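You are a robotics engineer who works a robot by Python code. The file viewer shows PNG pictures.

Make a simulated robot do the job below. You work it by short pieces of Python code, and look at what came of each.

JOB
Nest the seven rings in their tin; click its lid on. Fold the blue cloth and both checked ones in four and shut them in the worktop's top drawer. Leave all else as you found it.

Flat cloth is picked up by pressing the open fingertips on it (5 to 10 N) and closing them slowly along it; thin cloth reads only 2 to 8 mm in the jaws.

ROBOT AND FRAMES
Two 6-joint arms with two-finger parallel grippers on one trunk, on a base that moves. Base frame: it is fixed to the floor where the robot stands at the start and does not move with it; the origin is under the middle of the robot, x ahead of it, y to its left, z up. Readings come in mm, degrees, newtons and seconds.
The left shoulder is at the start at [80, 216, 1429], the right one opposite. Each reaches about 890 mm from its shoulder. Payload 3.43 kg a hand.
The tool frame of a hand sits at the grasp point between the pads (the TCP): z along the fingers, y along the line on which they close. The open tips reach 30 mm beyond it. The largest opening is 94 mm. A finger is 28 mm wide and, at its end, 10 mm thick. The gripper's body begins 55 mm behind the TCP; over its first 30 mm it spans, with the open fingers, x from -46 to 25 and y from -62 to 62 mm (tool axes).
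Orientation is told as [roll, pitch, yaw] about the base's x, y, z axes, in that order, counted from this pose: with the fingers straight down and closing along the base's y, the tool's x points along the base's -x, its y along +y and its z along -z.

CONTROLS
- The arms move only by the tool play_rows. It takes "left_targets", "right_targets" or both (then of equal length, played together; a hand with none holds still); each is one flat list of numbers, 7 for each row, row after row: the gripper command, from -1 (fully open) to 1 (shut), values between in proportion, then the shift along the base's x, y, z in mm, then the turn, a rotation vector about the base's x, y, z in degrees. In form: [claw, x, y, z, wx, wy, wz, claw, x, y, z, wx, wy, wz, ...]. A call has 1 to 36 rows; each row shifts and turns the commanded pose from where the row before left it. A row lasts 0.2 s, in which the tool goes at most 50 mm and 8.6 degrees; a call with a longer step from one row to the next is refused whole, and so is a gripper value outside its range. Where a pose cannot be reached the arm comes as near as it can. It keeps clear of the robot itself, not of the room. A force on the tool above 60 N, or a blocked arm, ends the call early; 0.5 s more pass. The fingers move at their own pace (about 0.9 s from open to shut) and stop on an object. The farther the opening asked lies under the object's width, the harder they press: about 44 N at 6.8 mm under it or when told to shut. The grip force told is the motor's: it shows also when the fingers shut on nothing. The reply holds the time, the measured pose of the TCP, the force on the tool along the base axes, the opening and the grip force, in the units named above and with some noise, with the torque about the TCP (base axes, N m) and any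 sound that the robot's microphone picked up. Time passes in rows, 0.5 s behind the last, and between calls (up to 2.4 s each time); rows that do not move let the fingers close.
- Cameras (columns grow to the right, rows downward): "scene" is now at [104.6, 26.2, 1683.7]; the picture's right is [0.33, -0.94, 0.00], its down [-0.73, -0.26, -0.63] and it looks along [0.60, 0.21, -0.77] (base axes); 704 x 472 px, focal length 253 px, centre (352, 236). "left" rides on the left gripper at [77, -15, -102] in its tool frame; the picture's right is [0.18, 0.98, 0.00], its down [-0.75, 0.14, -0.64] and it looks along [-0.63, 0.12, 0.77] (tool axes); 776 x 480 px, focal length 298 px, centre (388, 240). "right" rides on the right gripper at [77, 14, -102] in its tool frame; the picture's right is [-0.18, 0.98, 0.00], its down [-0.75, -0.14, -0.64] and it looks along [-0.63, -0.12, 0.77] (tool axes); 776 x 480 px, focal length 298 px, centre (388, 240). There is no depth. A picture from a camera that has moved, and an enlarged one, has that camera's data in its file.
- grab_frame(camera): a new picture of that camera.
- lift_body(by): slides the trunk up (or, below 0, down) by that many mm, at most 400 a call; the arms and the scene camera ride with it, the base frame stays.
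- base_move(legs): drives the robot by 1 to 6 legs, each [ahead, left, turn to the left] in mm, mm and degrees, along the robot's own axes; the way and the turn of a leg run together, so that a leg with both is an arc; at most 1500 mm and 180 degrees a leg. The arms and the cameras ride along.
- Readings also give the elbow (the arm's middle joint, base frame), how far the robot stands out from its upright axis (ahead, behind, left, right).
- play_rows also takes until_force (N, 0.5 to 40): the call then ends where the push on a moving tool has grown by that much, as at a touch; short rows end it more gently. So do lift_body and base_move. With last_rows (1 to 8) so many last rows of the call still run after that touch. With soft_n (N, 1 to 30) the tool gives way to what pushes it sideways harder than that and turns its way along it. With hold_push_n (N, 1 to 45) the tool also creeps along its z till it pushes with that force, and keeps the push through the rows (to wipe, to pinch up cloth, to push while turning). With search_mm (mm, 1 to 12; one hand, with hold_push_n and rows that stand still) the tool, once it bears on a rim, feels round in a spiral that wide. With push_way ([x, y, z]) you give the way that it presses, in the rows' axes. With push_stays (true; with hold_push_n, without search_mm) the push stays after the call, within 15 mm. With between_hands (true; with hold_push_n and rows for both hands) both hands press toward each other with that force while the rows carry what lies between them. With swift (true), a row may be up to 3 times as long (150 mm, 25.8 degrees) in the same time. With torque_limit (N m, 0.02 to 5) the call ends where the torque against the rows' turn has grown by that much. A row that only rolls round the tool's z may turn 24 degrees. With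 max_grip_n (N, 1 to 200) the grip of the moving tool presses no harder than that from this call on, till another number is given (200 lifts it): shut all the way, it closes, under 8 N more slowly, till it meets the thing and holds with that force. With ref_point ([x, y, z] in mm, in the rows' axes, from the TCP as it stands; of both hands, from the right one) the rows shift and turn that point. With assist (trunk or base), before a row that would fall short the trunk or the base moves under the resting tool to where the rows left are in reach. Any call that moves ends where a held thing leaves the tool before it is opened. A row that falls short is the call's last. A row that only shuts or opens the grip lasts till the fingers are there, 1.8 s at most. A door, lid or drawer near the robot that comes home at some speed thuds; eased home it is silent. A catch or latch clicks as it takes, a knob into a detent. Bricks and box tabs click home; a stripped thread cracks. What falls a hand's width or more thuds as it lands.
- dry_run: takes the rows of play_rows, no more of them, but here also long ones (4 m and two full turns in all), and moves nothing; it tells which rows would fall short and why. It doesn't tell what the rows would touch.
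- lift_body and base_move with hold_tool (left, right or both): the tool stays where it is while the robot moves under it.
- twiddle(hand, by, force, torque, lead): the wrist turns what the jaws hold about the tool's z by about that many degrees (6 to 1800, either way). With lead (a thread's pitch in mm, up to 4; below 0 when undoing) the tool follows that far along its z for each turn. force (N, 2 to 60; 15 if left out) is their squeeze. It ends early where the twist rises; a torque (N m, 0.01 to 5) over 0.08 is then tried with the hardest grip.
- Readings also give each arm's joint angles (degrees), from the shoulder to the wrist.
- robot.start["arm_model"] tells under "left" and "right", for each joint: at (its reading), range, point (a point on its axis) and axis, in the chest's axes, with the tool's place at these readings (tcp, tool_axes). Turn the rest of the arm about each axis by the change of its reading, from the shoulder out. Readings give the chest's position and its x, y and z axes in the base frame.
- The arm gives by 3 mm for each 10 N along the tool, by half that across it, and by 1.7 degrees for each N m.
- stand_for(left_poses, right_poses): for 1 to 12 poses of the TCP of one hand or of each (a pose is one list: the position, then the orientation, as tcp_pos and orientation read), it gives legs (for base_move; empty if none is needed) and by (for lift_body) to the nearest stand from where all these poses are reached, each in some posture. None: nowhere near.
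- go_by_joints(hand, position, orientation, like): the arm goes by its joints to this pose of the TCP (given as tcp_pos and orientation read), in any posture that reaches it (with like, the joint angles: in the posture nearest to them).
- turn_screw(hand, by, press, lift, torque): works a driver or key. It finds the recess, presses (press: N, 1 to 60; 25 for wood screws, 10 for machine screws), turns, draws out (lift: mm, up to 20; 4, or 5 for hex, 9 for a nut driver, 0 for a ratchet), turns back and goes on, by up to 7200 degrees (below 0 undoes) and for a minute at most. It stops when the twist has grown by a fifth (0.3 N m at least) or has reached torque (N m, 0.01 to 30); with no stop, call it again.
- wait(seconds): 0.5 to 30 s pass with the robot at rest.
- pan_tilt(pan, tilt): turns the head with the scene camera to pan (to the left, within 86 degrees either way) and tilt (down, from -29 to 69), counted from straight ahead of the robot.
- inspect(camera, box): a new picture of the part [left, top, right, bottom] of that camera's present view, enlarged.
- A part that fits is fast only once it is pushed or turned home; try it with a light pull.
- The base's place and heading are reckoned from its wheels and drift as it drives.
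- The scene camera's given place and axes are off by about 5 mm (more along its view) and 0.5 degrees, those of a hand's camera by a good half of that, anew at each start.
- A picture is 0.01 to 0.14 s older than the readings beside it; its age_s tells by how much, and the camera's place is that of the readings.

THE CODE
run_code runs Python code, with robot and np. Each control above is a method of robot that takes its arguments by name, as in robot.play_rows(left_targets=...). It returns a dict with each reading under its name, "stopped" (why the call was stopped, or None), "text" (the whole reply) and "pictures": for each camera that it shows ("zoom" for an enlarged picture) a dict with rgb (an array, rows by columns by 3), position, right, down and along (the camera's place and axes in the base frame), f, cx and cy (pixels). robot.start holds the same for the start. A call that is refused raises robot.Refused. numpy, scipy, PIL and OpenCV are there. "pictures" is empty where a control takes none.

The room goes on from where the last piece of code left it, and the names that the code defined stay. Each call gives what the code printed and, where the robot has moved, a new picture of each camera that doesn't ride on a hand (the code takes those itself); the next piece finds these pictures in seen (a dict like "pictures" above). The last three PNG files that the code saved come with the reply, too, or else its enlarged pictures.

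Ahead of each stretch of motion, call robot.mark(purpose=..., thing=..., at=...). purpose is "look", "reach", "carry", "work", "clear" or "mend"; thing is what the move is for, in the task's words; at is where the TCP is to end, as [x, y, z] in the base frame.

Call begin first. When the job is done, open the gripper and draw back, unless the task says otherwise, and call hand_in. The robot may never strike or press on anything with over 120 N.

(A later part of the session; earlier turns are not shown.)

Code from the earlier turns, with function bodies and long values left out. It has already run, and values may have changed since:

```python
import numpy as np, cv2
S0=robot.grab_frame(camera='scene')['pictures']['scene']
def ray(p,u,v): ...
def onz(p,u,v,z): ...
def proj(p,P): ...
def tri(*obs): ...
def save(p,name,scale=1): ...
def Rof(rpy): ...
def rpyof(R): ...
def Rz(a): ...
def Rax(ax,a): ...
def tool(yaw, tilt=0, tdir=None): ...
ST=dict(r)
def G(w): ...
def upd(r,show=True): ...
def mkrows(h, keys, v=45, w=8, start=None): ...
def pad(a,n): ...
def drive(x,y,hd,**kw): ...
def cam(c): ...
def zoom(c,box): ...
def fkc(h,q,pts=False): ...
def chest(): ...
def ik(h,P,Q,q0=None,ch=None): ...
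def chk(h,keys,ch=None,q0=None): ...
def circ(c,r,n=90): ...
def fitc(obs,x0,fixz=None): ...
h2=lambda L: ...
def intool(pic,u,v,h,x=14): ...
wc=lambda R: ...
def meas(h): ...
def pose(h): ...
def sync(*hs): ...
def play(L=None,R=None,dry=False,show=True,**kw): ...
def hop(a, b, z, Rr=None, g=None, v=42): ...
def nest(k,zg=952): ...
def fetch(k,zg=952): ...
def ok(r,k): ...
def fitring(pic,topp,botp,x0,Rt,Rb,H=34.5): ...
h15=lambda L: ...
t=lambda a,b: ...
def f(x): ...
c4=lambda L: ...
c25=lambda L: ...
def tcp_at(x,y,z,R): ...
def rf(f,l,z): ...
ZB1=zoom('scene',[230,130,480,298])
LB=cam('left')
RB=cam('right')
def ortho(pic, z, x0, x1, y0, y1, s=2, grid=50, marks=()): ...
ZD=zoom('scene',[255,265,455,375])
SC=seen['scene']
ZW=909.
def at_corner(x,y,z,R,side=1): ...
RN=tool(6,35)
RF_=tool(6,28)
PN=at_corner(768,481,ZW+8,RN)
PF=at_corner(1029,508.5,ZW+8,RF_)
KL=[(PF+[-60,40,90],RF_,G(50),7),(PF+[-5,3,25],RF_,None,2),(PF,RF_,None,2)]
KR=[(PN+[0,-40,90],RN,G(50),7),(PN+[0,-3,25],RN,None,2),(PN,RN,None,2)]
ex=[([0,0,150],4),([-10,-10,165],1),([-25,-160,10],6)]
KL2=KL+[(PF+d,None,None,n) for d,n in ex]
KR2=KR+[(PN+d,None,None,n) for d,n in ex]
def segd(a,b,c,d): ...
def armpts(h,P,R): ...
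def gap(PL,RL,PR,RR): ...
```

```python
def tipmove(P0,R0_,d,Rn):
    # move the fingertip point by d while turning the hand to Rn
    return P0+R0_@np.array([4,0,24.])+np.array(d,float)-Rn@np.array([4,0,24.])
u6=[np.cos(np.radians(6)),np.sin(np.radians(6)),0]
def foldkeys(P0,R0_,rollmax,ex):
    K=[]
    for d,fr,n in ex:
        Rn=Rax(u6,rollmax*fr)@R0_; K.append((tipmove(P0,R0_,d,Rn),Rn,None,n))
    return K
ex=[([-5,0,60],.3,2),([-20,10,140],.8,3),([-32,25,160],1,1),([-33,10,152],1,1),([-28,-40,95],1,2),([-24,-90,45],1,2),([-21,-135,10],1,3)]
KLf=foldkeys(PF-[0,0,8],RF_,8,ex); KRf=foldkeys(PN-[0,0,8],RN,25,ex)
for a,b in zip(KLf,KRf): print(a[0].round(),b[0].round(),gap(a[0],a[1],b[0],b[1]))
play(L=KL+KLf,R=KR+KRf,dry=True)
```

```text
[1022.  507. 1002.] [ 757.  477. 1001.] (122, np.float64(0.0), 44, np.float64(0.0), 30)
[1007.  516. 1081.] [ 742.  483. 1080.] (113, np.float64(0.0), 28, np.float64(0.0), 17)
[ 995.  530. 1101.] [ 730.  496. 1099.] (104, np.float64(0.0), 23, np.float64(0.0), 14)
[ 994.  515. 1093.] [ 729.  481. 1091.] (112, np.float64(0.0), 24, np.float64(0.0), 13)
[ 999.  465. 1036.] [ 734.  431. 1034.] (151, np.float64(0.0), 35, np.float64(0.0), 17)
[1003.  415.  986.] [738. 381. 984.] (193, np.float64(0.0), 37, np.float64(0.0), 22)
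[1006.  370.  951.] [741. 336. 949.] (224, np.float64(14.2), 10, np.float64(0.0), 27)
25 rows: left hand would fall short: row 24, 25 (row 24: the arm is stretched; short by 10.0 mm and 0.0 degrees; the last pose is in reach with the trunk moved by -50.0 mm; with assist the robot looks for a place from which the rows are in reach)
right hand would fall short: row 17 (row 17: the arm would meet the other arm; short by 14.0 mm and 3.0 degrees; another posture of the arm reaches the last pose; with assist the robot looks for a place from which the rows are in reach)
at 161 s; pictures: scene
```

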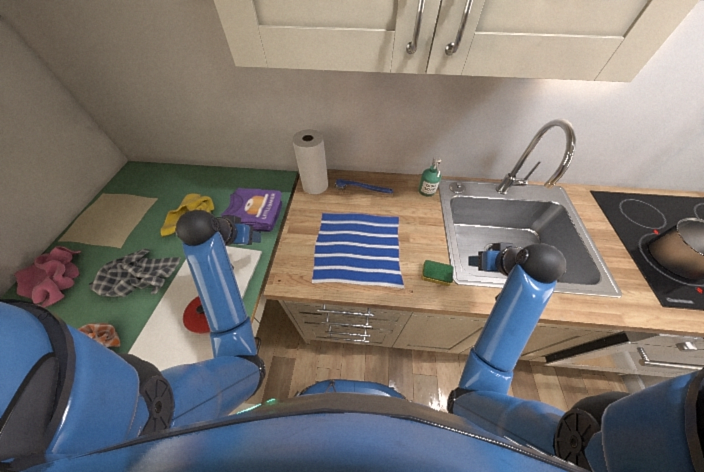

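```python
TIPO=np.array([4,0,24.])
def pairkeys(PL,RL,PR,RR,ex,rollL,rollR):
    tl=PL+RL@TIPO; tr=PR+RR@TIPO; c=(tl+tr)/2; u=(tl-tr)/np.linalg.norm(tl-tr); KL=[];KR=[]
    for d,psi,fr,n in ex:
        for K,t,R_,ro in((KL,tl,RL,rollL),(KR,tr,RR,rollR)):
            Rn=Rz(psi)@Rax(u,ro*fr)@R_; K.append((c+np.array(d,float)+Rz(psi)@(t-c)-Rn@TIPO,Rn,None,n))
    return KL,KR
ex=[([-5,0,60],2,.3,2),([-22,12,140],9,.8,3),([-34,25,160],12,1,1),([-33,10,152],12,1,1),([-22,-38,95],12,1,2),([-13,-85,45],12,1,2),([-5,-130,10],12,1,3)]
KLf,KRf=pairkeys(PF-[0,0,8],RF_,PN-[0,0,8],RN,ex,0,22)
for a,b in zip(KLf,KRf): print(a[0].round(),b[0].round(),gap(a[0],a[1],b[0],b[1]))
play(L=KL+KLf,R=KR+KRf,dry=True)
```

```text
[1021.  513. 1002.] [ 757.  473. 1001.] (131, np.float64(0.0), 44, np.float64(0.0), 30)
[1001.  539. 1082.] [ 745.  464. 1080.] (145, np.float64(0.0), 27, np.float64(0.0), 16)
[ 987.  559. 1102.] [ 736.  468. 1099.] (146, np.float64(0.0), 22, np.float64(0.0), 13)
[ 988.  544. 1094.] [ 737.  453. 1091.] (153, np.float64(0.0), 23, np.float64(0.0), 13)
[ 999.  496. 1037.] [ 748.  405. 1034.] (186, np.float64(0.0), 34, np.float64(0.0), 18)
[1008.  449.  987.] [757. 358. 984.] (216, np.float64(0.0), 43, np.float64(0.0), 25)
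[1016.  404.  952.] [765. 313. 949.] (233, np.float64(8.1), 10, np.float64(0.0), 31)
25 rows: left hand would fall short: row 25 (row 25: the arm is stretched; short by 15.0 mm and 0.0 degrees; the last pose is in reach with the trunk moved by -50.0 mm; with assist the robot looks for a place from which the rows are in reach)
at 161 s; pictures: scene
```

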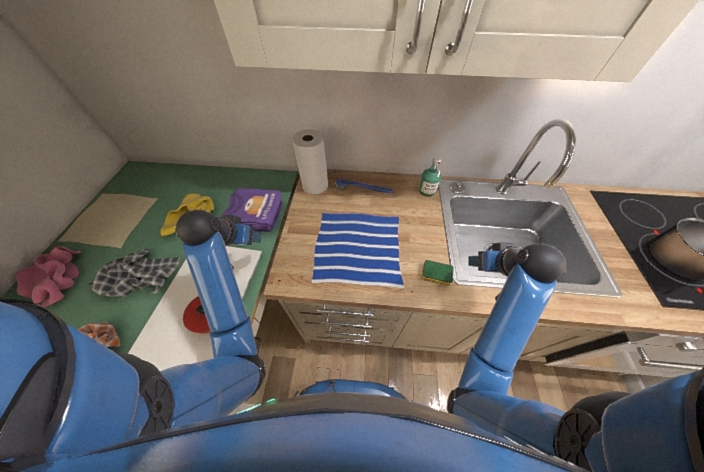

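```python
ex=[([-5,5,60],2,.3,2),([-26,32,140],9,.8,3),([-44,55,160],12,1,1),([-42,40,152],12,1,1),([-30,-8,95],12,1,2),([-20,-55,45],12,1,2),([-10,-100,10],12,1,3)]
KLf,KRf=pairkeys(PF-[0,0,8],RF_,PN-[0,0,8],RN,ex,0,22)
r=play(L=KL+KLf,R=KR+KRf,dry=True)
if 'every row' in r['text']:
    robot.mark(purpose='reach',thing='blue cloth, both ends of its middle line',at=PN.tolist())
    play(L=KL,R=KR)
    LC=cam('left'); RC=cam('right')
    def mark(pic,pts,s=1.3):
        im=cv2.resize(pic['rgb'],None,fx=s,fy=s,interpolation=cv2.INTER_CUBIC)
        for P in pts:
            u,v=proj(pic,P)*s; cv2.circle(im,(int(u),int(v)),4,(255,0,0),-1)
        return im
    def foot(h,z):
        p,R=meas(h); w=ST[h+'_width']/2
        return [np.r_[(p+R@np.array([x,s*w,30]))[:2],z] for x in(13,-13) for s in(-1,1)]
    save(np.vstack([mark(LC,foot('left',ZW))[:420],mark(RC,foot('right',ZW))[:420]]),'a.png')
```

```text
25 rows: every row is in reach
t=163.7 stop=None
 l p=[1026.6, 507.9, 949.2] o=[0.0, -28.0, 6.0] F=[-1.8, 0.3, 3.2] w=50.0 g=0.1 q=[-20, 43, 0, 42, -12, -60, 25]
 r p=[761.5, 480.1, 948.6] o=[-0.1, -35.0, 6.0] F=[-0.8, -0.7, 1.3] w=50.2 g=0.0 q=[-40, -1, 0, 106, -22, -77, 39]
  left joints allow a turn about the tool's z of: [190.0, -140.0] | right joints allow a turn about the tool's z of: [130.0, -210.0]
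at 164 s; pictures: scene, a.png
```

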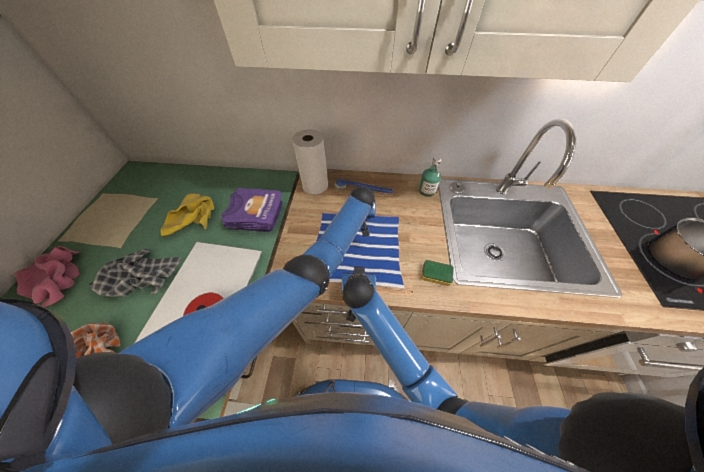

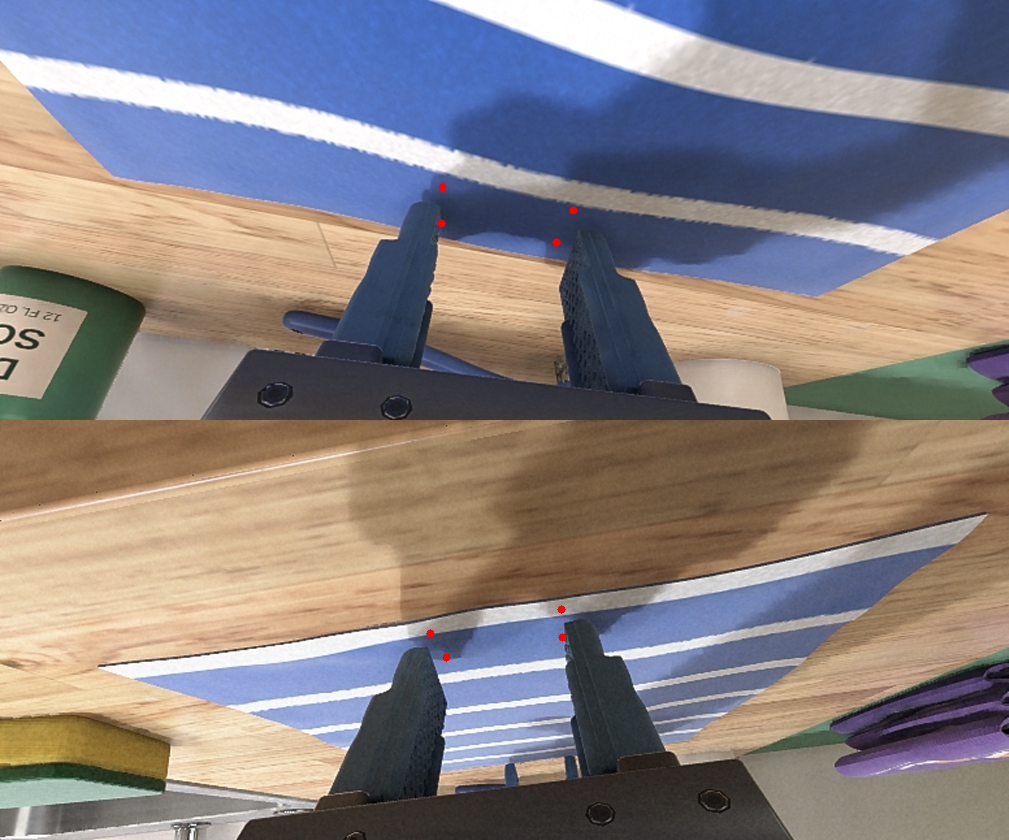

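```python
a=onz(LC,112/1.3,177/1.3,ZW); b=onz(LC,815/1.3,296/1.3,ZW); mL=(a+b)/2
c=onz(RC,100/1.3,245/1.3,ZW); d=onz(RC,986/1.3,94/1.3,ZW); mR=(c+d)/2
print(a.round(),b.round(),mL.round(),c.round(),d.round(),mR.round())
v6=np.array([-u6[1],u6[0],0])
dl=float((mL-meas('left')[0])@v6); dr=float((mR-meas('right')[0])@v6); print(dl,dr)
assert abs(dl)<8 and abs(dr)<8
def pinchrows(w0,first=(0,0,-5),step=6):
    rows=[[G(w0),*first,0,0,0]]+[[G(w0),0,0,0,0,0,0]]*4
    for w in np.arange(w0-step,13,-step): rows.append([G(w),0,0,0,0,0,0])
    rows+=[[1,0,0,0,0,0,0]]*3
    return np.array(rows,float)
robot.mark(purpose='work',thing='pinch up the blue cloth',at=(PN-[0,0,8]).tolist())
r=play(L=pinchrows(50,v6*dl+[0,0,-5]),R=pinchrows(50,v6*dr+[3,0,-5]),hold_push_n=7,push_way=[0,0,-1])
LC=cam('left'); RC=cam('right'); save(np.vstack([LC['rgb'][:320],RC['rgb'][:320]]),'a.png',1.5)
```

```text
[1074.  357.  909.] [1044.  672.  909.] [1059.  514.  909.] [765. 332. 909.] [741. 631. 909.] [753. 482. 909.]
2.954690628058742 2.354838184762226
t=172.4 stop=None
 l p=[1025.7, 510.8, 944.6] o=[0.0, -28.2, 6.1] F=[-1.0, 0.4, 5.6] w=4.8 g=7.7 q=[-20, 43, 0, 41, -12, -58, 25]
 r p=[763.5, 483.1, 944.0] o=[0.2, -35.6, 5.7] F=[-1.1, 1.3, 8.9] w=2.6 g=44.1 q=[-40, -1, 0, 105, -22, -76, 40]
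  left joints allow a turn about the tool's z of: [190.0, -140.0] | right joints allow a turn about the tool's z of: [130.0, -210.0]
at 172 s; pictures: scene, a.png
```

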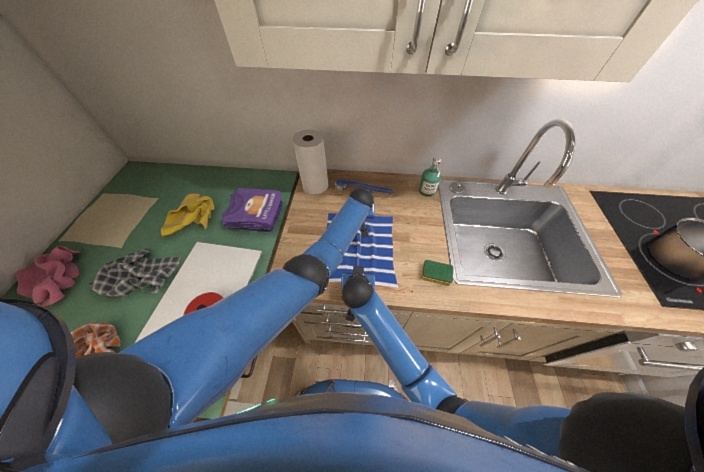

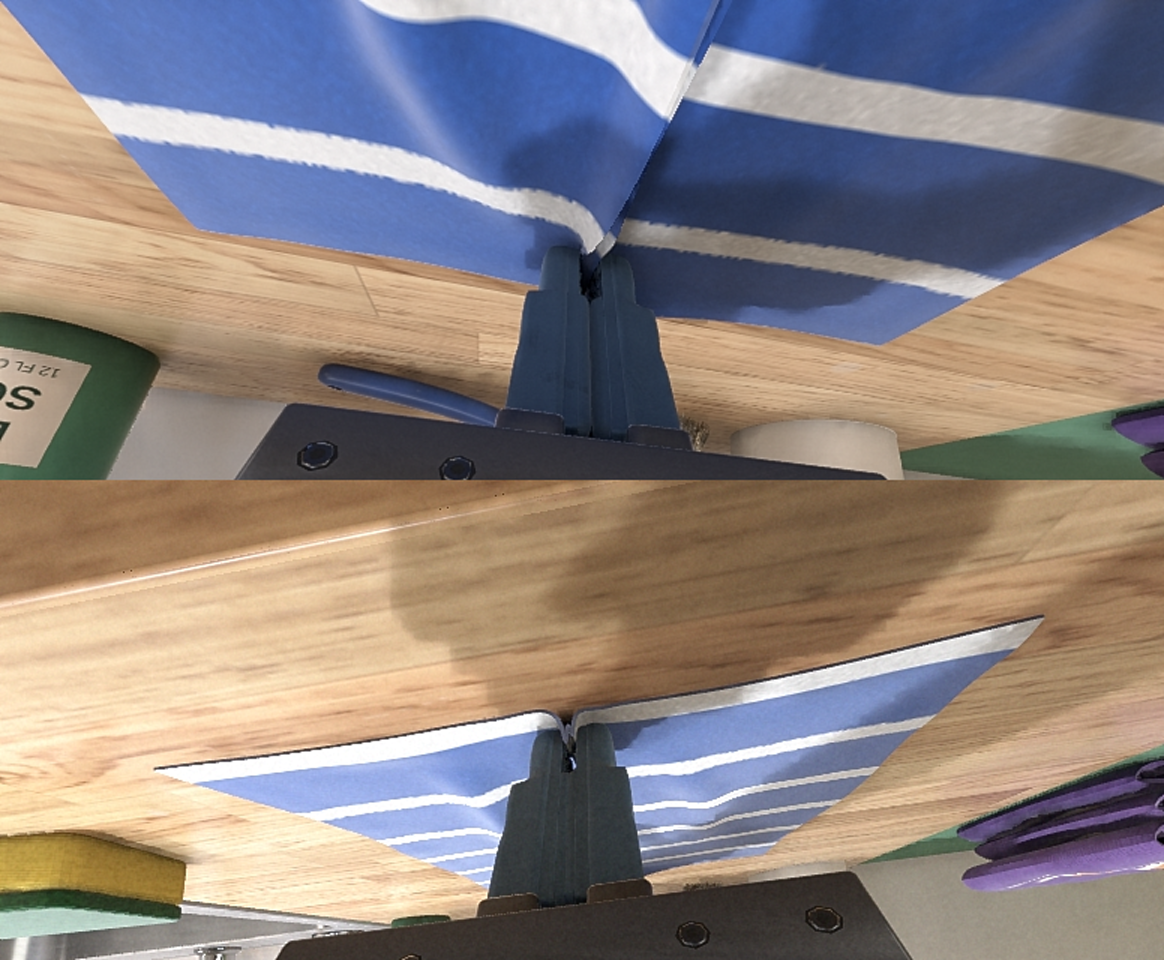

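```python
PL,RL=meas('left'); PR,RR=meas('right')
ex=[([0,0,10],0,0,1),([-5,5,60],2,.3,2),([-26,32,140],9,.8,3),([-40,50,160],12,1,1),([-44,55,162],12,1,1),([-42,40,150],12,1,1),([-30,-8,95],12,1,2),([-20,-55,45],12,1,2),([-10,-100,8],12,1,3)]
KLf,KRf=pairkeys(PL,RL,PR,RR,ex,0,22)
robot.mark(purpose='work',thing='fold the blue cloth in half',at=KRf[-1][0].tolist())
play(L=KLf[:5],R=KRf[:5])
LC=cam('left'); RC=cam('right'); save(np.vstack([LC['rgb'][:320],RC['rgb'][:320]]),'a.png',1.5)
save(zoom('scene',[270,150,450,320]),'b.png',1.3)
```

```text
t=174.5 stop=None
 l p=[976.6, 591.5, 1103.2] o=[0.0, -27.7, 17.8] F=[-1.3, 0.2, 1.4] w=2.4 g=43.8 q=[-15, 34, 0, 86, -12, -95, 24]
 r p=[728.6, 501.1, 1101.3] o=[26.1, -32.0, 3.1] F=[0.4, -0.6, -0.4] w=2.6 g=43.7 q=[-33, 0, 0, 132, 5, -92, 29]
  left joints allow a turn about the tool's z of: [190.0, -140.0] | right joints allow a turn about the tool's z of: [140.0, -200.0]
at 175 s; pictures: scene, a.png, b.png
```

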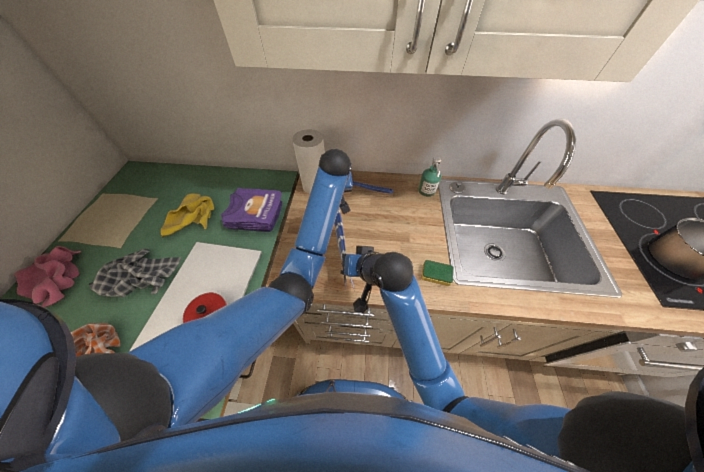

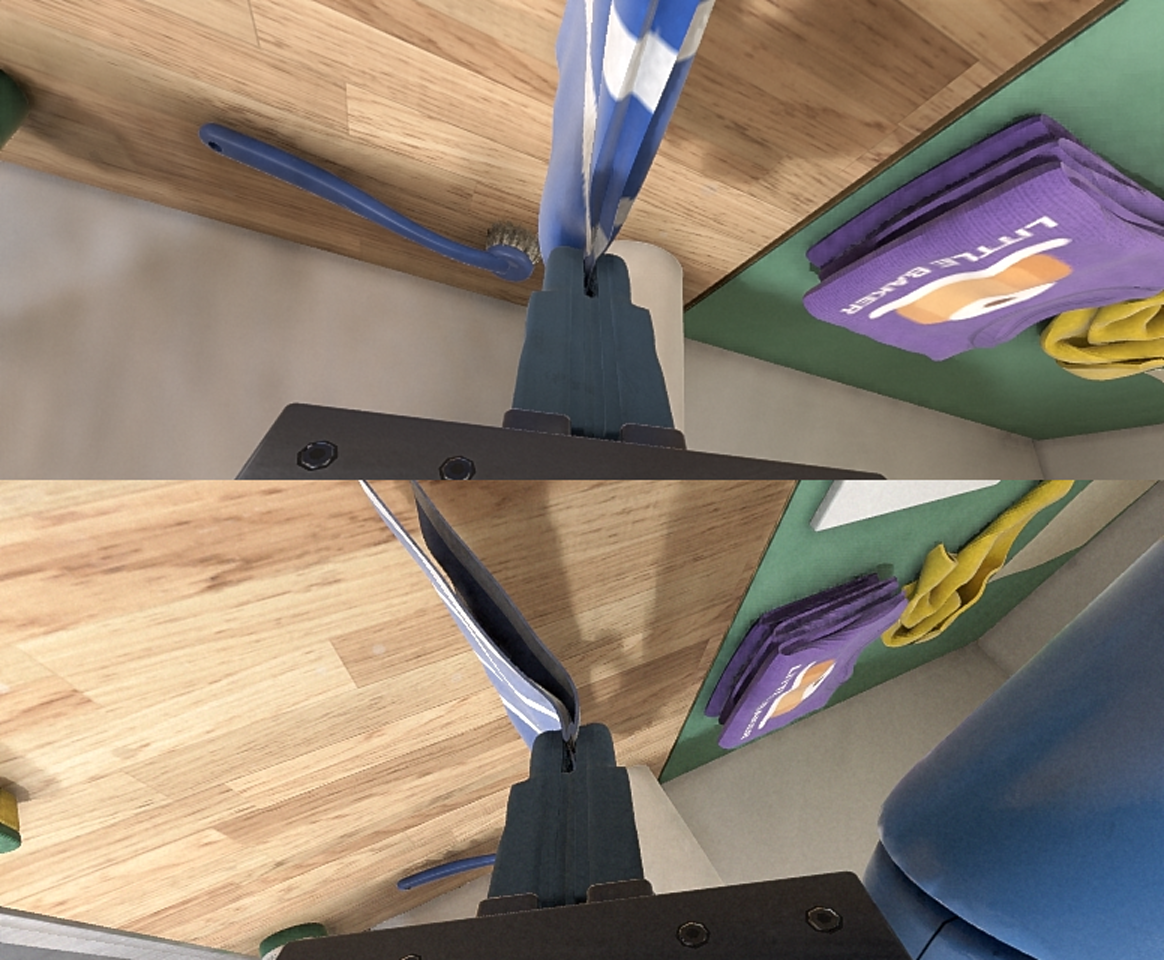

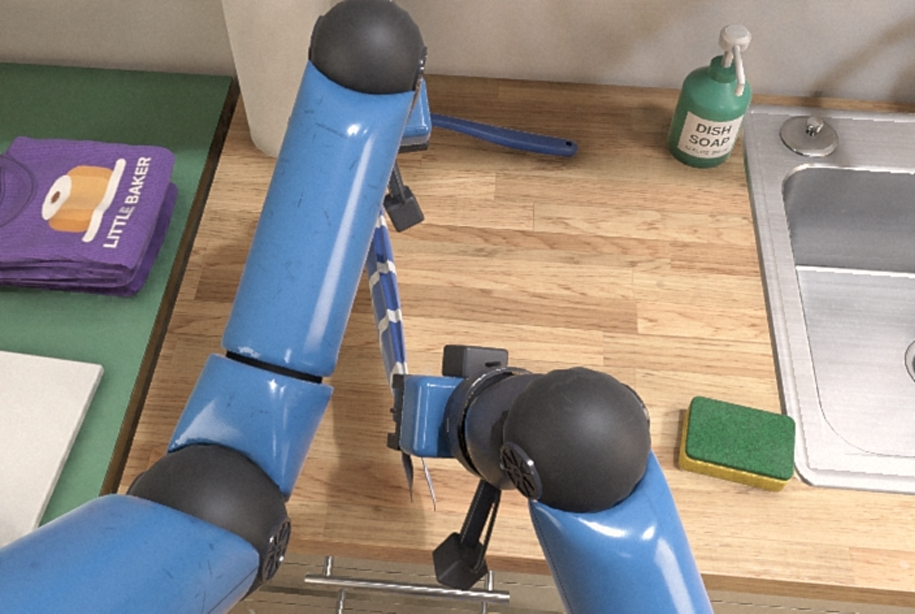

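```python
play(L=KLf[5:]+[(None,None,None,1)],R=KRf[5:]+[(None,None,None,1)])
save(zoom('scene',[290,180,450,310]),'b.png',1.3)
play(L=[(None,None,G(45),3)],R=[(None,None,G(45),3)])
LC=cam('left'); RC=cam('right'); save(np.vstack([LC['rgb'][:320],RC['rgb'][:320]]),'a.png',1.5)
save(zoom('scene',[290,180,450,310]),'c.png',1.3)
```

```text
t=178.8 stop=None
 l p=[1010.8, 435.9, 949.9] o=[0.0, -28.1, 17.8] F=[-1.4, 1.4, 1.4] w=2.4 g=44.2 q=[-29, 51, 0, 27, -22, -58, 50]
 r p=[762.6, 345.9, 946.6] o=[26.2, -32.1, 3.1] F=[0.5, 0.6, -0.2] w=2.6 g=44.0 q=[-1, -14, 0, 115, 26, -71, -7]
  left joints allow a turn about the tool's z of: [220.0, -120.0] | right joints allow a turn about the tool's z of: [180.0, -160.0]
t=180.8 stop=None
 l p=[1010.6, 435.7, 949.7] o=[-0.2, -28.1, 18.1] F=[-1.0, 1.5, 0.2] w=44.7 g=0.0 q=[-29, 52, 0, 25, -22, -57, 51]
 r p=[760.9, 349.8, 951.8] o=[26.9, -32.3, 3.0] F=[-4.4, 11.0, 10.6] w=43.4 g=0.0 q=[-1, -14, 0, 116, 27, -71, -7]
  left joints allow a turn about the tool's z of: [230.0, -120.0] | right joints allow a turn about the tool's z of: [180.0, -160.0]
at 181 s; pictures: scene, b.png, a.png, c.png
```

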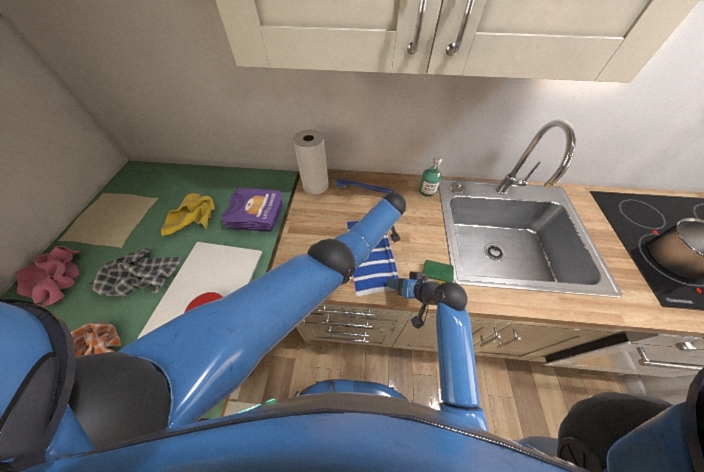

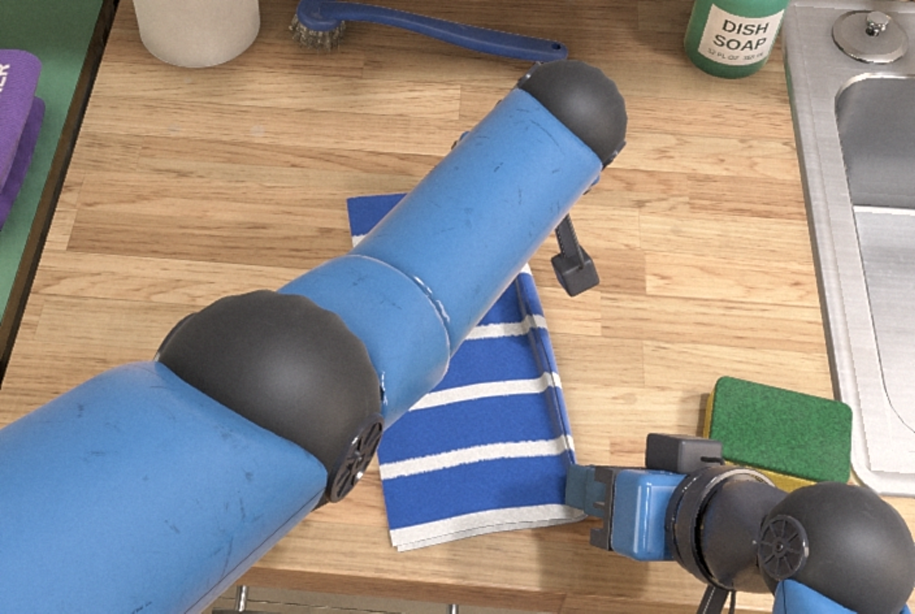

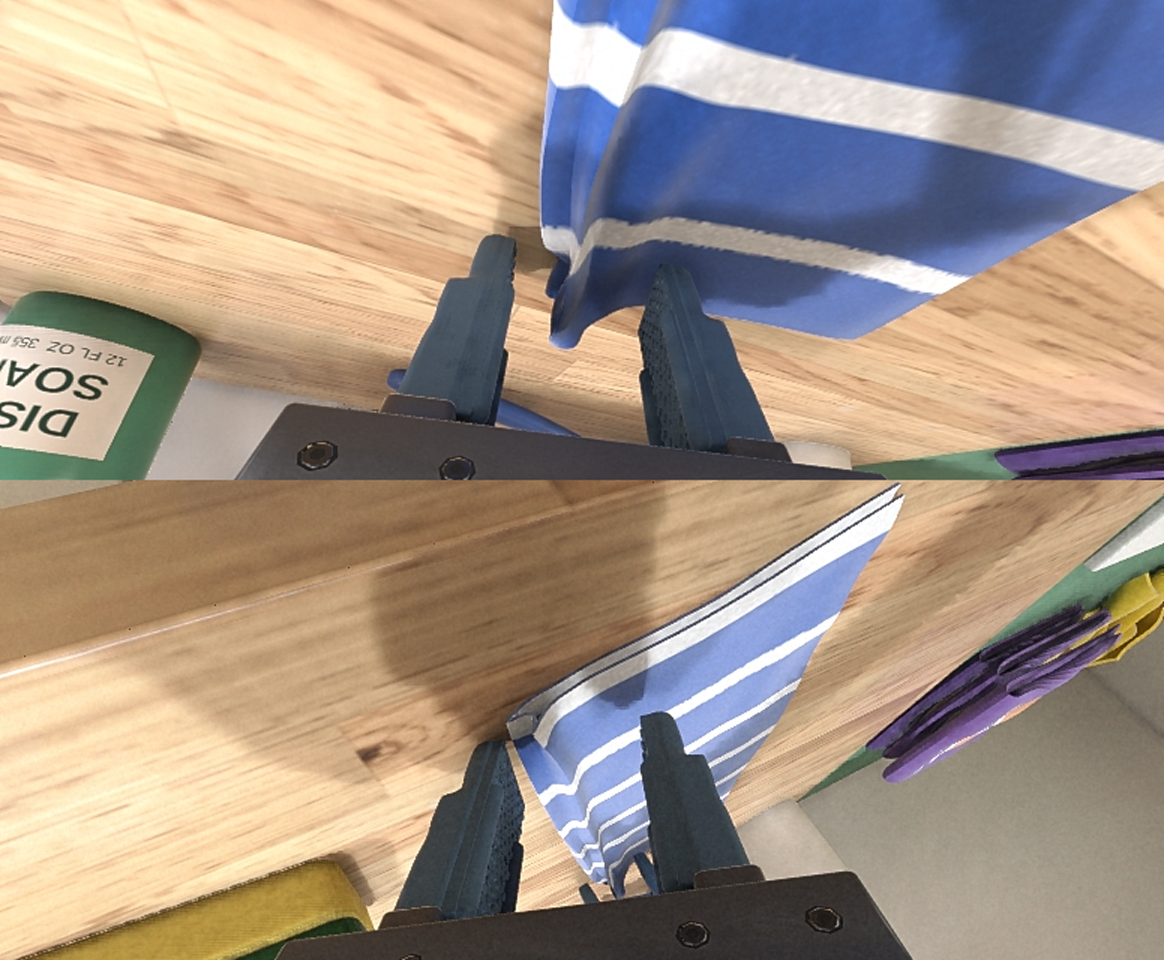

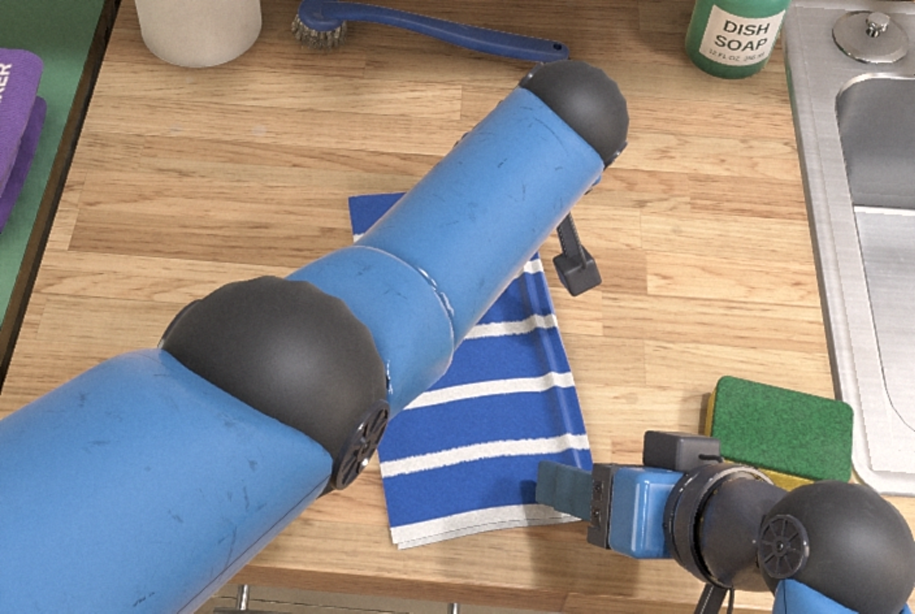

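```python
sync()
def dry(L=None,R=None):
    a={}
    for h,K in(('left',L),('right',R)):
        if K is not None: a[h]=K if isinstance(K,np.ndarray) else mkrows(h,[(k[0],k[1] if len(k)>1 else None,None,1) for k in K])
    n=max(len(x) for x in a.values())
    print(robot.dry_run(**{h+'_targets':pad(x,n).ravel().tolist() for h,x in a.items()})['text'])
RH=tool(4.2,62)
pre=[([950,480,1050],tool(10,30)),([700,560,1020],tool(4,45)),([640,565,830],RH),([688,565,789],RH)]
KRup=[([740,300,1030],tool(5,30)),([720,180,1060],tool(5,30))]
dry(L=pre+[([688-d,565-d*.073,789],RH) for d in range(20,260,20)],R=KRup)
RHy=Rz(-30)@RH
dry(L=pre[:3]+[([688,580,789],RHy)]+[([688-d,580-d*.073,789],RHy) for d in range(20,260,20)],R=KRup)
RVl=tool(-86,0)
dry(L=pre[:2]+[([620,560,900],RVl)]+[([620-d,520,860],RVl) for d in range(20,260,20)],R=KRup)
```

```text
left hand would fall short: row 8, 9, 10, 11, 12, 13, 14, 15, 16 (row 8: the arm would meet the robot's body; short by 6.0 mm and 0.0 degrees; no clear posture reaches the last pose from here; it does with the base 0.0 mm ahead and -100.0 to the left; with assist the robot looks for a place from which the rows are in reach)
left hand would fall short: row 4, 5, 6, 7, 8, 9, 10, 11, 12, 13, 14, 15, 16 (row 4: the arm can't take that pose from this posture; short by 28.0 mm and 13.0 degrees; no clear posture reaches the last pose from here; it does with the base -100.0 mm ahead and 0.0 to the left; it does with the tool turned by [-6.0, 3.0, -13.0] degrees about the base axes; with assist the robot looks for a place from which the rows are in reach)
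left hand would fall short: row 12, 13, 14, 15 (row 12: the arm would meet the robot's body; short by 11.0 mm and 0.0 degrees; no clear posture reaches the last pose from here; it does with the base -100.0 mm ahead and 0.0 to the left; with assist the robot looks for a place from which the rows are in reach)
at 181 s; pictures: scene
```

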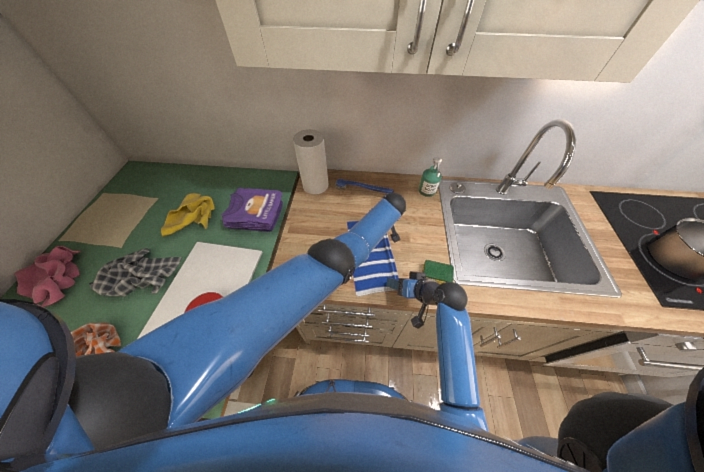

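```python
o=rpyof(RH).round(1).tolist()
for P in ([385,545,789],[300,545,789],[100,545,789]):
    print(P,robot.stand_for(left_poses=[P+o],right_poses=[[P[0],300,789]+o])['text'].replace('\n',' '))
KL=[(meas('left')[0]+[-8,5,45],None,None,1),([930,490,1040],tool(12,32),None,3),([700,560,1000],tool(4.2,45),G(40),6),([635,563,900],tool(4.2,58),None,3),([640,563,815],RH,None,2)]
KR=[(meas('right')[0]+[0,-8,40],None,None,1),([745,290,1030],tool(8,32),None,3),([730,200,1060],tool(5,30),None,3)]
chk('left',KL); chk('right',KR); play(L=KL,R=KR,dry=True)
```

```text
[385, 545, 789] legs: [[-300.0, 0.0, 0.0]] by: -100.0
[300, 545, 789] legs: [[-375.0, 0.0, 0.0]] by: -100.0
[100, 545, 789] legs: None by: None
l [1003, 441, 995] q [-29, 45, 0, 47, -19, -71, 45] err 0.0 margin 44
l [930, 490, 1040] q [-27, 26, 0, 87, -17, -86, 31] err 0.0 margin 29
l [700, 560, 1000] q [-34, -21, 0, 129, -24, -70, 34] err 0.0 margin 18
l [635, 563, 900] q [-52, -32, 0, 111, -58, -51, 78] err 0.0 margin 34
l [640, 563, 815] q [-52, -25, 0, 88, -77, -46, 102] err 0.0 margin 41
r [761, 342, 992] q [1, -12, 0, 122, 27, -79, -5] err 0.0 margin 25
r [745, 290, 1030] q [-7, -14, 0, 134, -2, -89, 3] err 0.0 margin 13
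r [730, 200, 1060] q [13, -13, 0, 140, 7, -98, -11] err 0.0 margin 7
15 rows: every row is in reach
at 181 s; pictures: scene
```

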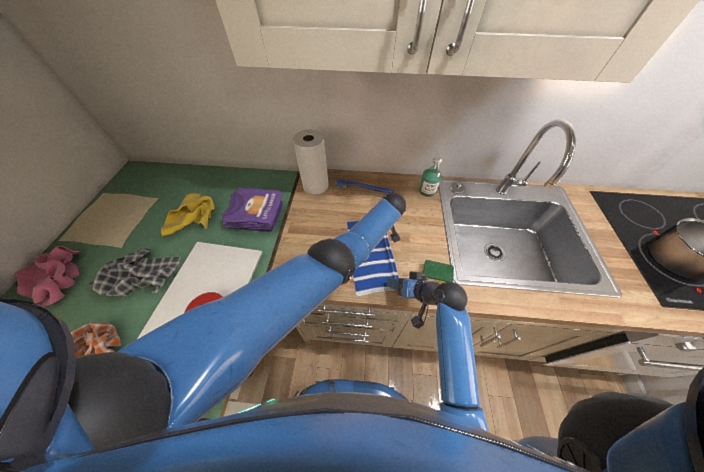

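```python
for s in(1,-1):
    RH=tool(4.2+90*s,64,4.2)
    KL=[(meas('left')[0]+[-8,5,45],None,None,1),([930,490,1040],tool(12+15*s,32,12),None,3),([700,555,1010],tool(4.2+58*s,42,4.2),G(40),7),([625,553,900],tool(4.2+80*s,56,4.2),None,4),([632,553,820],RH,None,3)]
    chk('left',KL+[([686,556,791],RH)]); play(L=KL+[([686,556,791],RH,None,2)]+[([686-d,556-d*.073,791],RH,None,1) for d in(20,40,60,80)],R=KR,dry=True)
```

```text
l [1003, 441, 995] q [-29, 45, 0, 47, -19, -71, 45] err 0.0 margin 44
l [930, 490, 1040] q [-27, 26, 0, 87, -17, -86, 46] err 0.0 margin 29
l [700, 555, 1010] q [-34, -19, 0, 130, -22, -76, 89] err 0.0 margin 17
l [625, 553, 900] q [-56, -32, 0, 112, -55, -56, 158] err 0.0 margin 14
l [632, 553, 820] q [-49, -27, 0, 95, -62, -42, 172] err 30.6 margin 0
l [686, 556, 791] q [-38, -19, 0, 84, -66, -32, 172] err 26.5 margin 0
24 rows: left hand would fall short: row 17, 18, 22, 23, 24 (row 17: joint 6 at its end (1 is at the shoulder); short by 19.0 mm and 3.0 degrees; no clear posture reaches the last pose from here; it does with the base -71.0 mm ahead and 71.0 to the left; it does with the tool turned by [-7.0, 0.0, -13.0] degrees about the base axes; with assist the robot looks for a place from which the rows are in reach)
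l [1003, 441, 995] q [-29, 45, 0, 47, -19, -71, 45] err 0.0 margin 44
l [930, 490, 1040] q [-27, 26, 0, 87, -17, -86, 16] err 0.0 margin 29
l [700, 555, 1010] q [-34, -19, 0, 130, -22, -76, -27] err 0.0 margin 17
l [625, 553, 900] q [-56, -32, 0, 112, -55, -56, -2] err 0.0 margin 34
l [632, 553, 820] q [-59, -25, 0, 87, -78, -51, 16] err 0.0 margin 41
l [686, 556, 791] q [-44, -17, 0, 76, -87, -38, 18] err 0.0 margin 49
24 rows: left hand would fall short: row 24 (row 24: the arm would meet the robot's body; short by 18.0 mm and 0.0 degrees; no clear posture reaches the last pose from here; it does with the base -71.0 mm ahead and 71.0 to the left; it does with the tool turned by [-1.0, 15.0, 0.0] degrees about the base axes; with assist the robot looks for a place from which the rows are in reach)
at 181 s; pictures: scene
```

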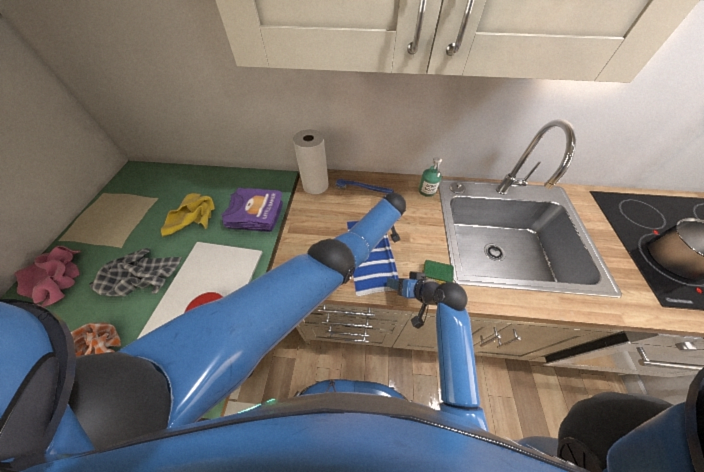

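```python
s=-1; RH=tool(4.2-90,64,4.2)
KL=[(meas('left')[0]+[-8,5,45],None,None,1),([930,490,1040],tool(12+15*s,32,12),None,3),([690,555,1018],tool(4.2+58*s,42,4.2),G(40),7),([620,553,920],tool(4.2+80*s,56,4.2),None,4),([628,553,822],RH,None,3),(None,None,None,1)]
robot.mark(purpose='reach',thing='handle of the top drawer',at=[672,555,797])
play(L=KL,R=KR)
LD=cam('left'); save(LD,'a.png',1.5)
ZS=zoom('scene',[290,190,450,340]); save(ZS,'b.png',1.5)
```

```text
t=185.8 stop=None
 l p=[628.6, 554.1, 822.1] o=[64.2, 0.2, -85.7] F=[-2.9, -0.8, 0.5] w=39.8 g=0.1 q=[-60, -26, 0, 88, -77, -53, 16]
 r p=[731.7, 195.8, 1055.3] o=[-0.7, -29.7, 5.1] F=[-0.1, -0.3, 1.2] w=45.1 g=0.0 q=[14, -13, 0, 140, 6, -98, -11]
  left joints allow a turn about the tool's z of: [180.0, -150.0] | right joints allow a turn about the tool's z of: [180.0, -160.0]
at 186 s; pictures: scene, a.png, b.png
```

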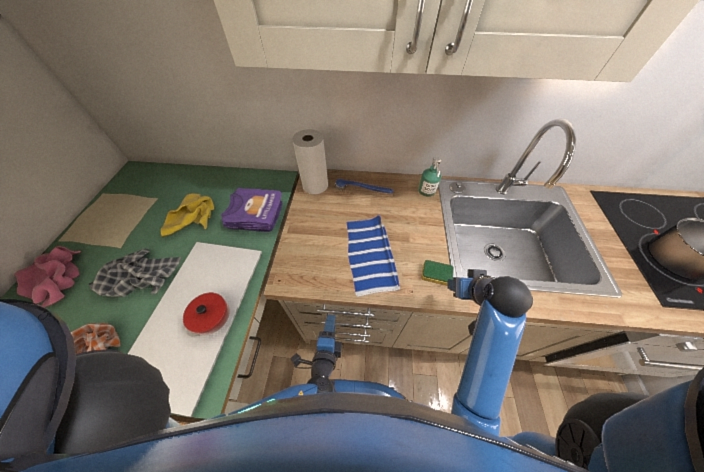

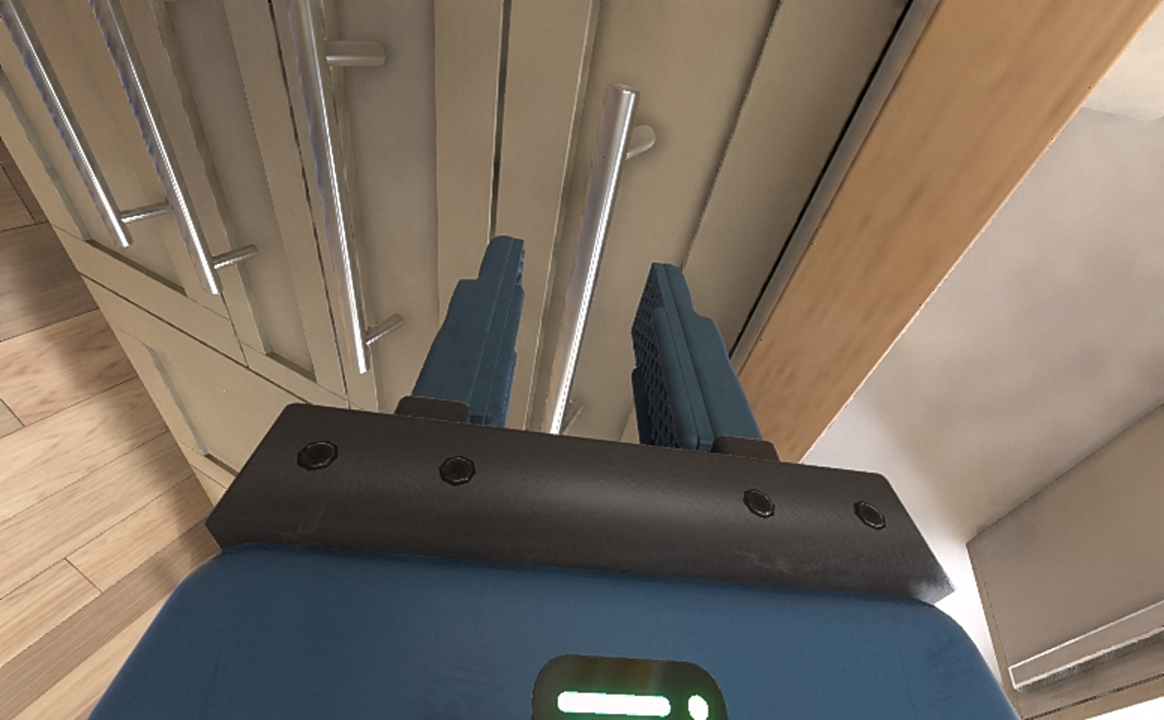

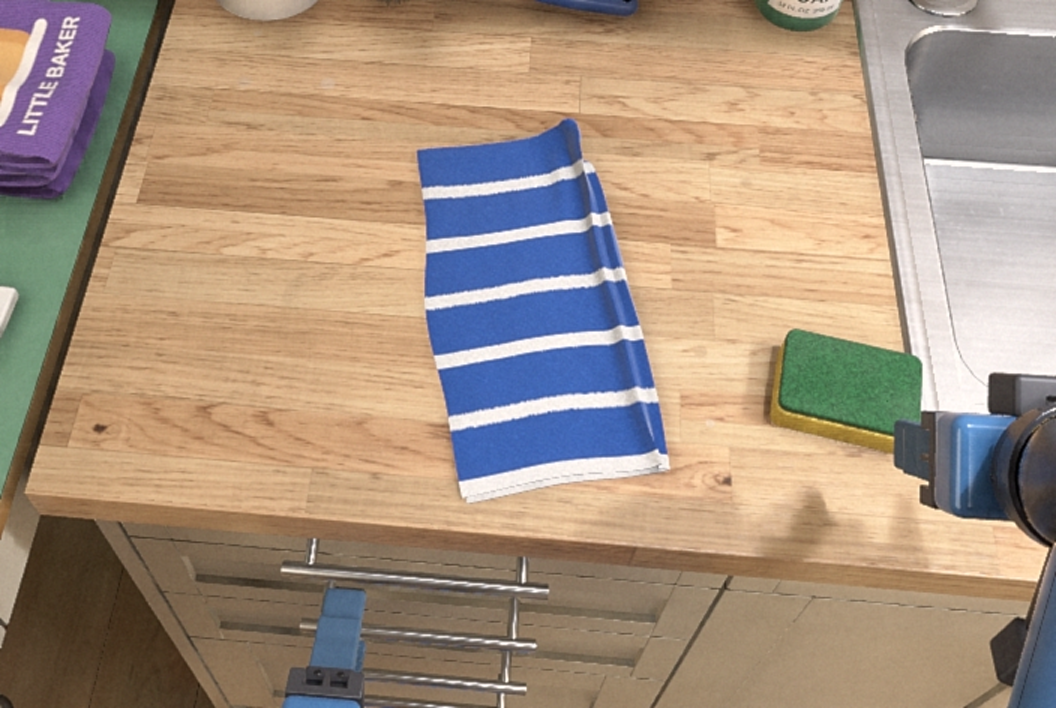

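```python
E,err=tri((LD,623/1.5,91/1.5),(ZS,283/1.5,568/1.5)); print(E,err)
ux=np.array([np.cos(np.radians(4.2)),np.sin(np.radians(4.2)),0]); uy=np.array([-ux[1],ux[0],0])
o,d=ray(LD,645/1.5,137/1.5); t=(E[2]-o[2])/d[2]; print('post base',o+d*t, 'bar at ',o)
o,d=ray(LD,645/1.5,137/1.5); t=((E-20*uy-o)@uy)/(d@uy); print('post base',o+d*t)
B=E+uy*((np.array([686,553,0])-E)@uy); print(B)
Pg=B-14*RH[:,2]; print(Pg)
play(L=[(Pg-12*RH[:,2],RH,None,2),(Pg,RH,None,2),(None,None,1,1),(None,None,1,1)])
save(cam('left'),'a.png',1)
```

```text
[682.35574179 612.28882639 797.81009978] [array([-2.,  4.]), array([-1.6, -0.6])]
post base [722.47030778 598.0067951  797.81009978] bar at  [526.1 624.9 854.2]
post base [735.90267596 596.16721235 793.95284707]
[686.70583464 553.05183326 797.81009978]
[674.15651024 552.13026848 803.94729584]
t=188.0 stop=None
 l p=[674.9, 553.0, 804.5] o=[64.3, 0.2, -85.6] F=[-1.9, 1.2, 4.9] w=11.7 g=43.6 q=[-47, -20, 0, 81, -83, -42, 16]
 r p=[731.7, 195.9, 1055.2] o=[-0.7, -29.7, 5.1] F=[0.2, 0.1, 1.4] w=45.1 g=0.0 q=[14, -13, 0, 140, 6, -98, -11]
  left joints allow a turn about the tool's z of: [180.0, -150.0]
at 188 s; pictures: scene, a.png
```

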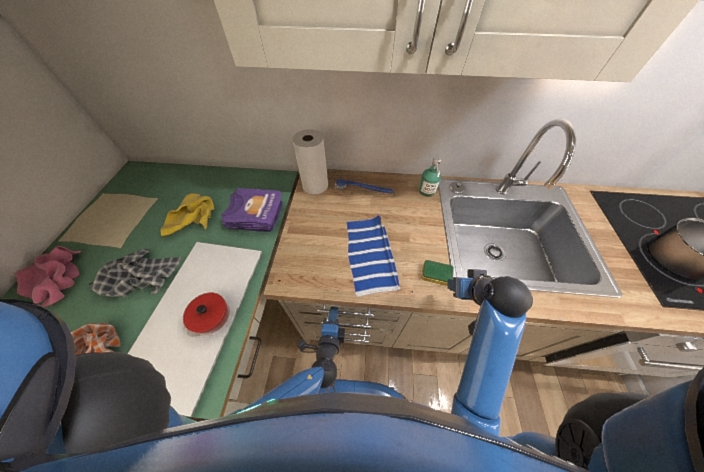

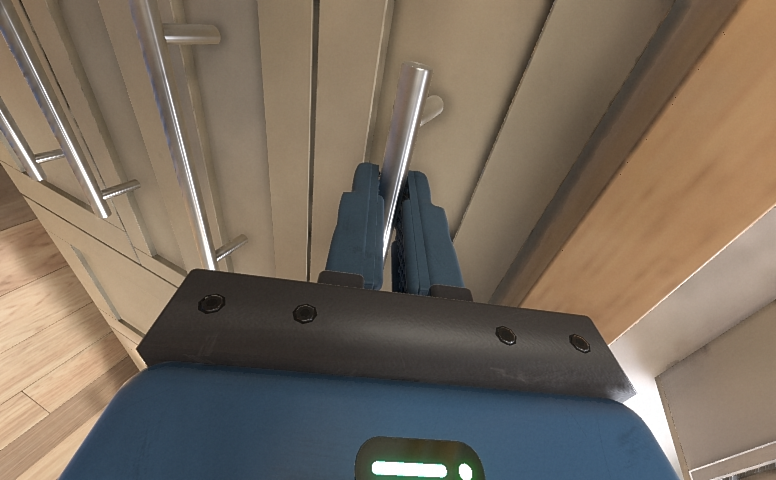

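```python
p,R=pose('left')
robot.mark(purpose='work',thing='pull the top drawer open',at=(p-305*ux).tolist())
r=play(L=[(p-6*ux+[0,0,1],None,None,1),(p-18*ux+[0,0,1],None,None,1),(p-48*ux+[0,0,1],None,None,2),(None,None,None,1)])
```

```text
t=189.4 stop=None
 l p=[625.6, 549.7, 804.5] o=[64.3, 0.4, -85.2] F=[-4.3, 0.1, 1.8] w=11.7 g=43.9 q=[-62, -24, 0, 83, -79, -54, 20]
 r p=[731.6, 195.6, 1055.1] o=[-0.7, -29.7, 5.1] F=[-1.5, -0.1, 0.6] w=45.1 g=0.0 q=[14, -13, 0, 140, 6, -98, -11]
  left joints allow a turn about the tool's z of: [190.0, -150.0]
at 189 s; pictures: scene
```

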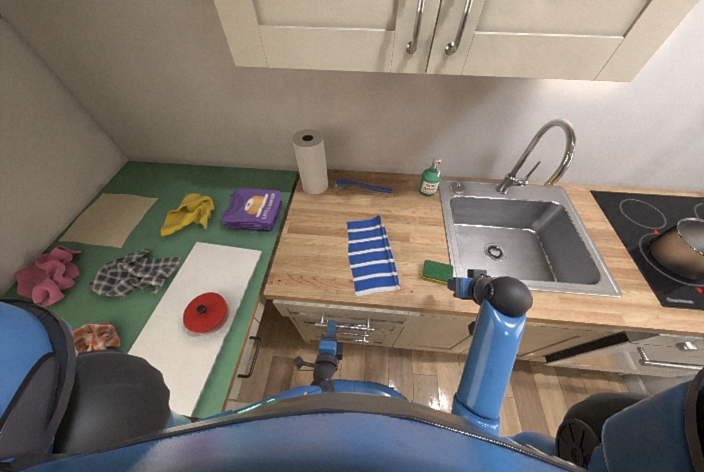

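```python
hd=ST['robot x, y, heading'][2]; d=Rz(-hd)@(-255*ux)
r=upd(robot.base_move(legs=[[float(d[0]),float(d[1]),0]],until_force=25)); sync(); print(r['robot x, y, heading'])
ZDr=zoom('scene',[240,190,440,340]); save(ZDr,'b.png',1.5)
```

```text
t=195.0 stop=None
 l p=[376.8, 535.6, 804.5] o=[64.3, 0.4, -85.4] F=[1.8, 4.2, 3.3] w=11.7 g=44.0 q=[-61, -24, 0, 83, -79, -53, 20]
 r p=[480.9, 181.6, 1054.9] o=[-0.7, -29.6, 5.2] F=[-0.6, 0.4, 1.1] w=45.1 g=0.0 q=[13, -13, 0, 140, 6, -98, -11]
[53.0, 415.3, 5.0]
at 195 s; pictures: scene, b.png
```

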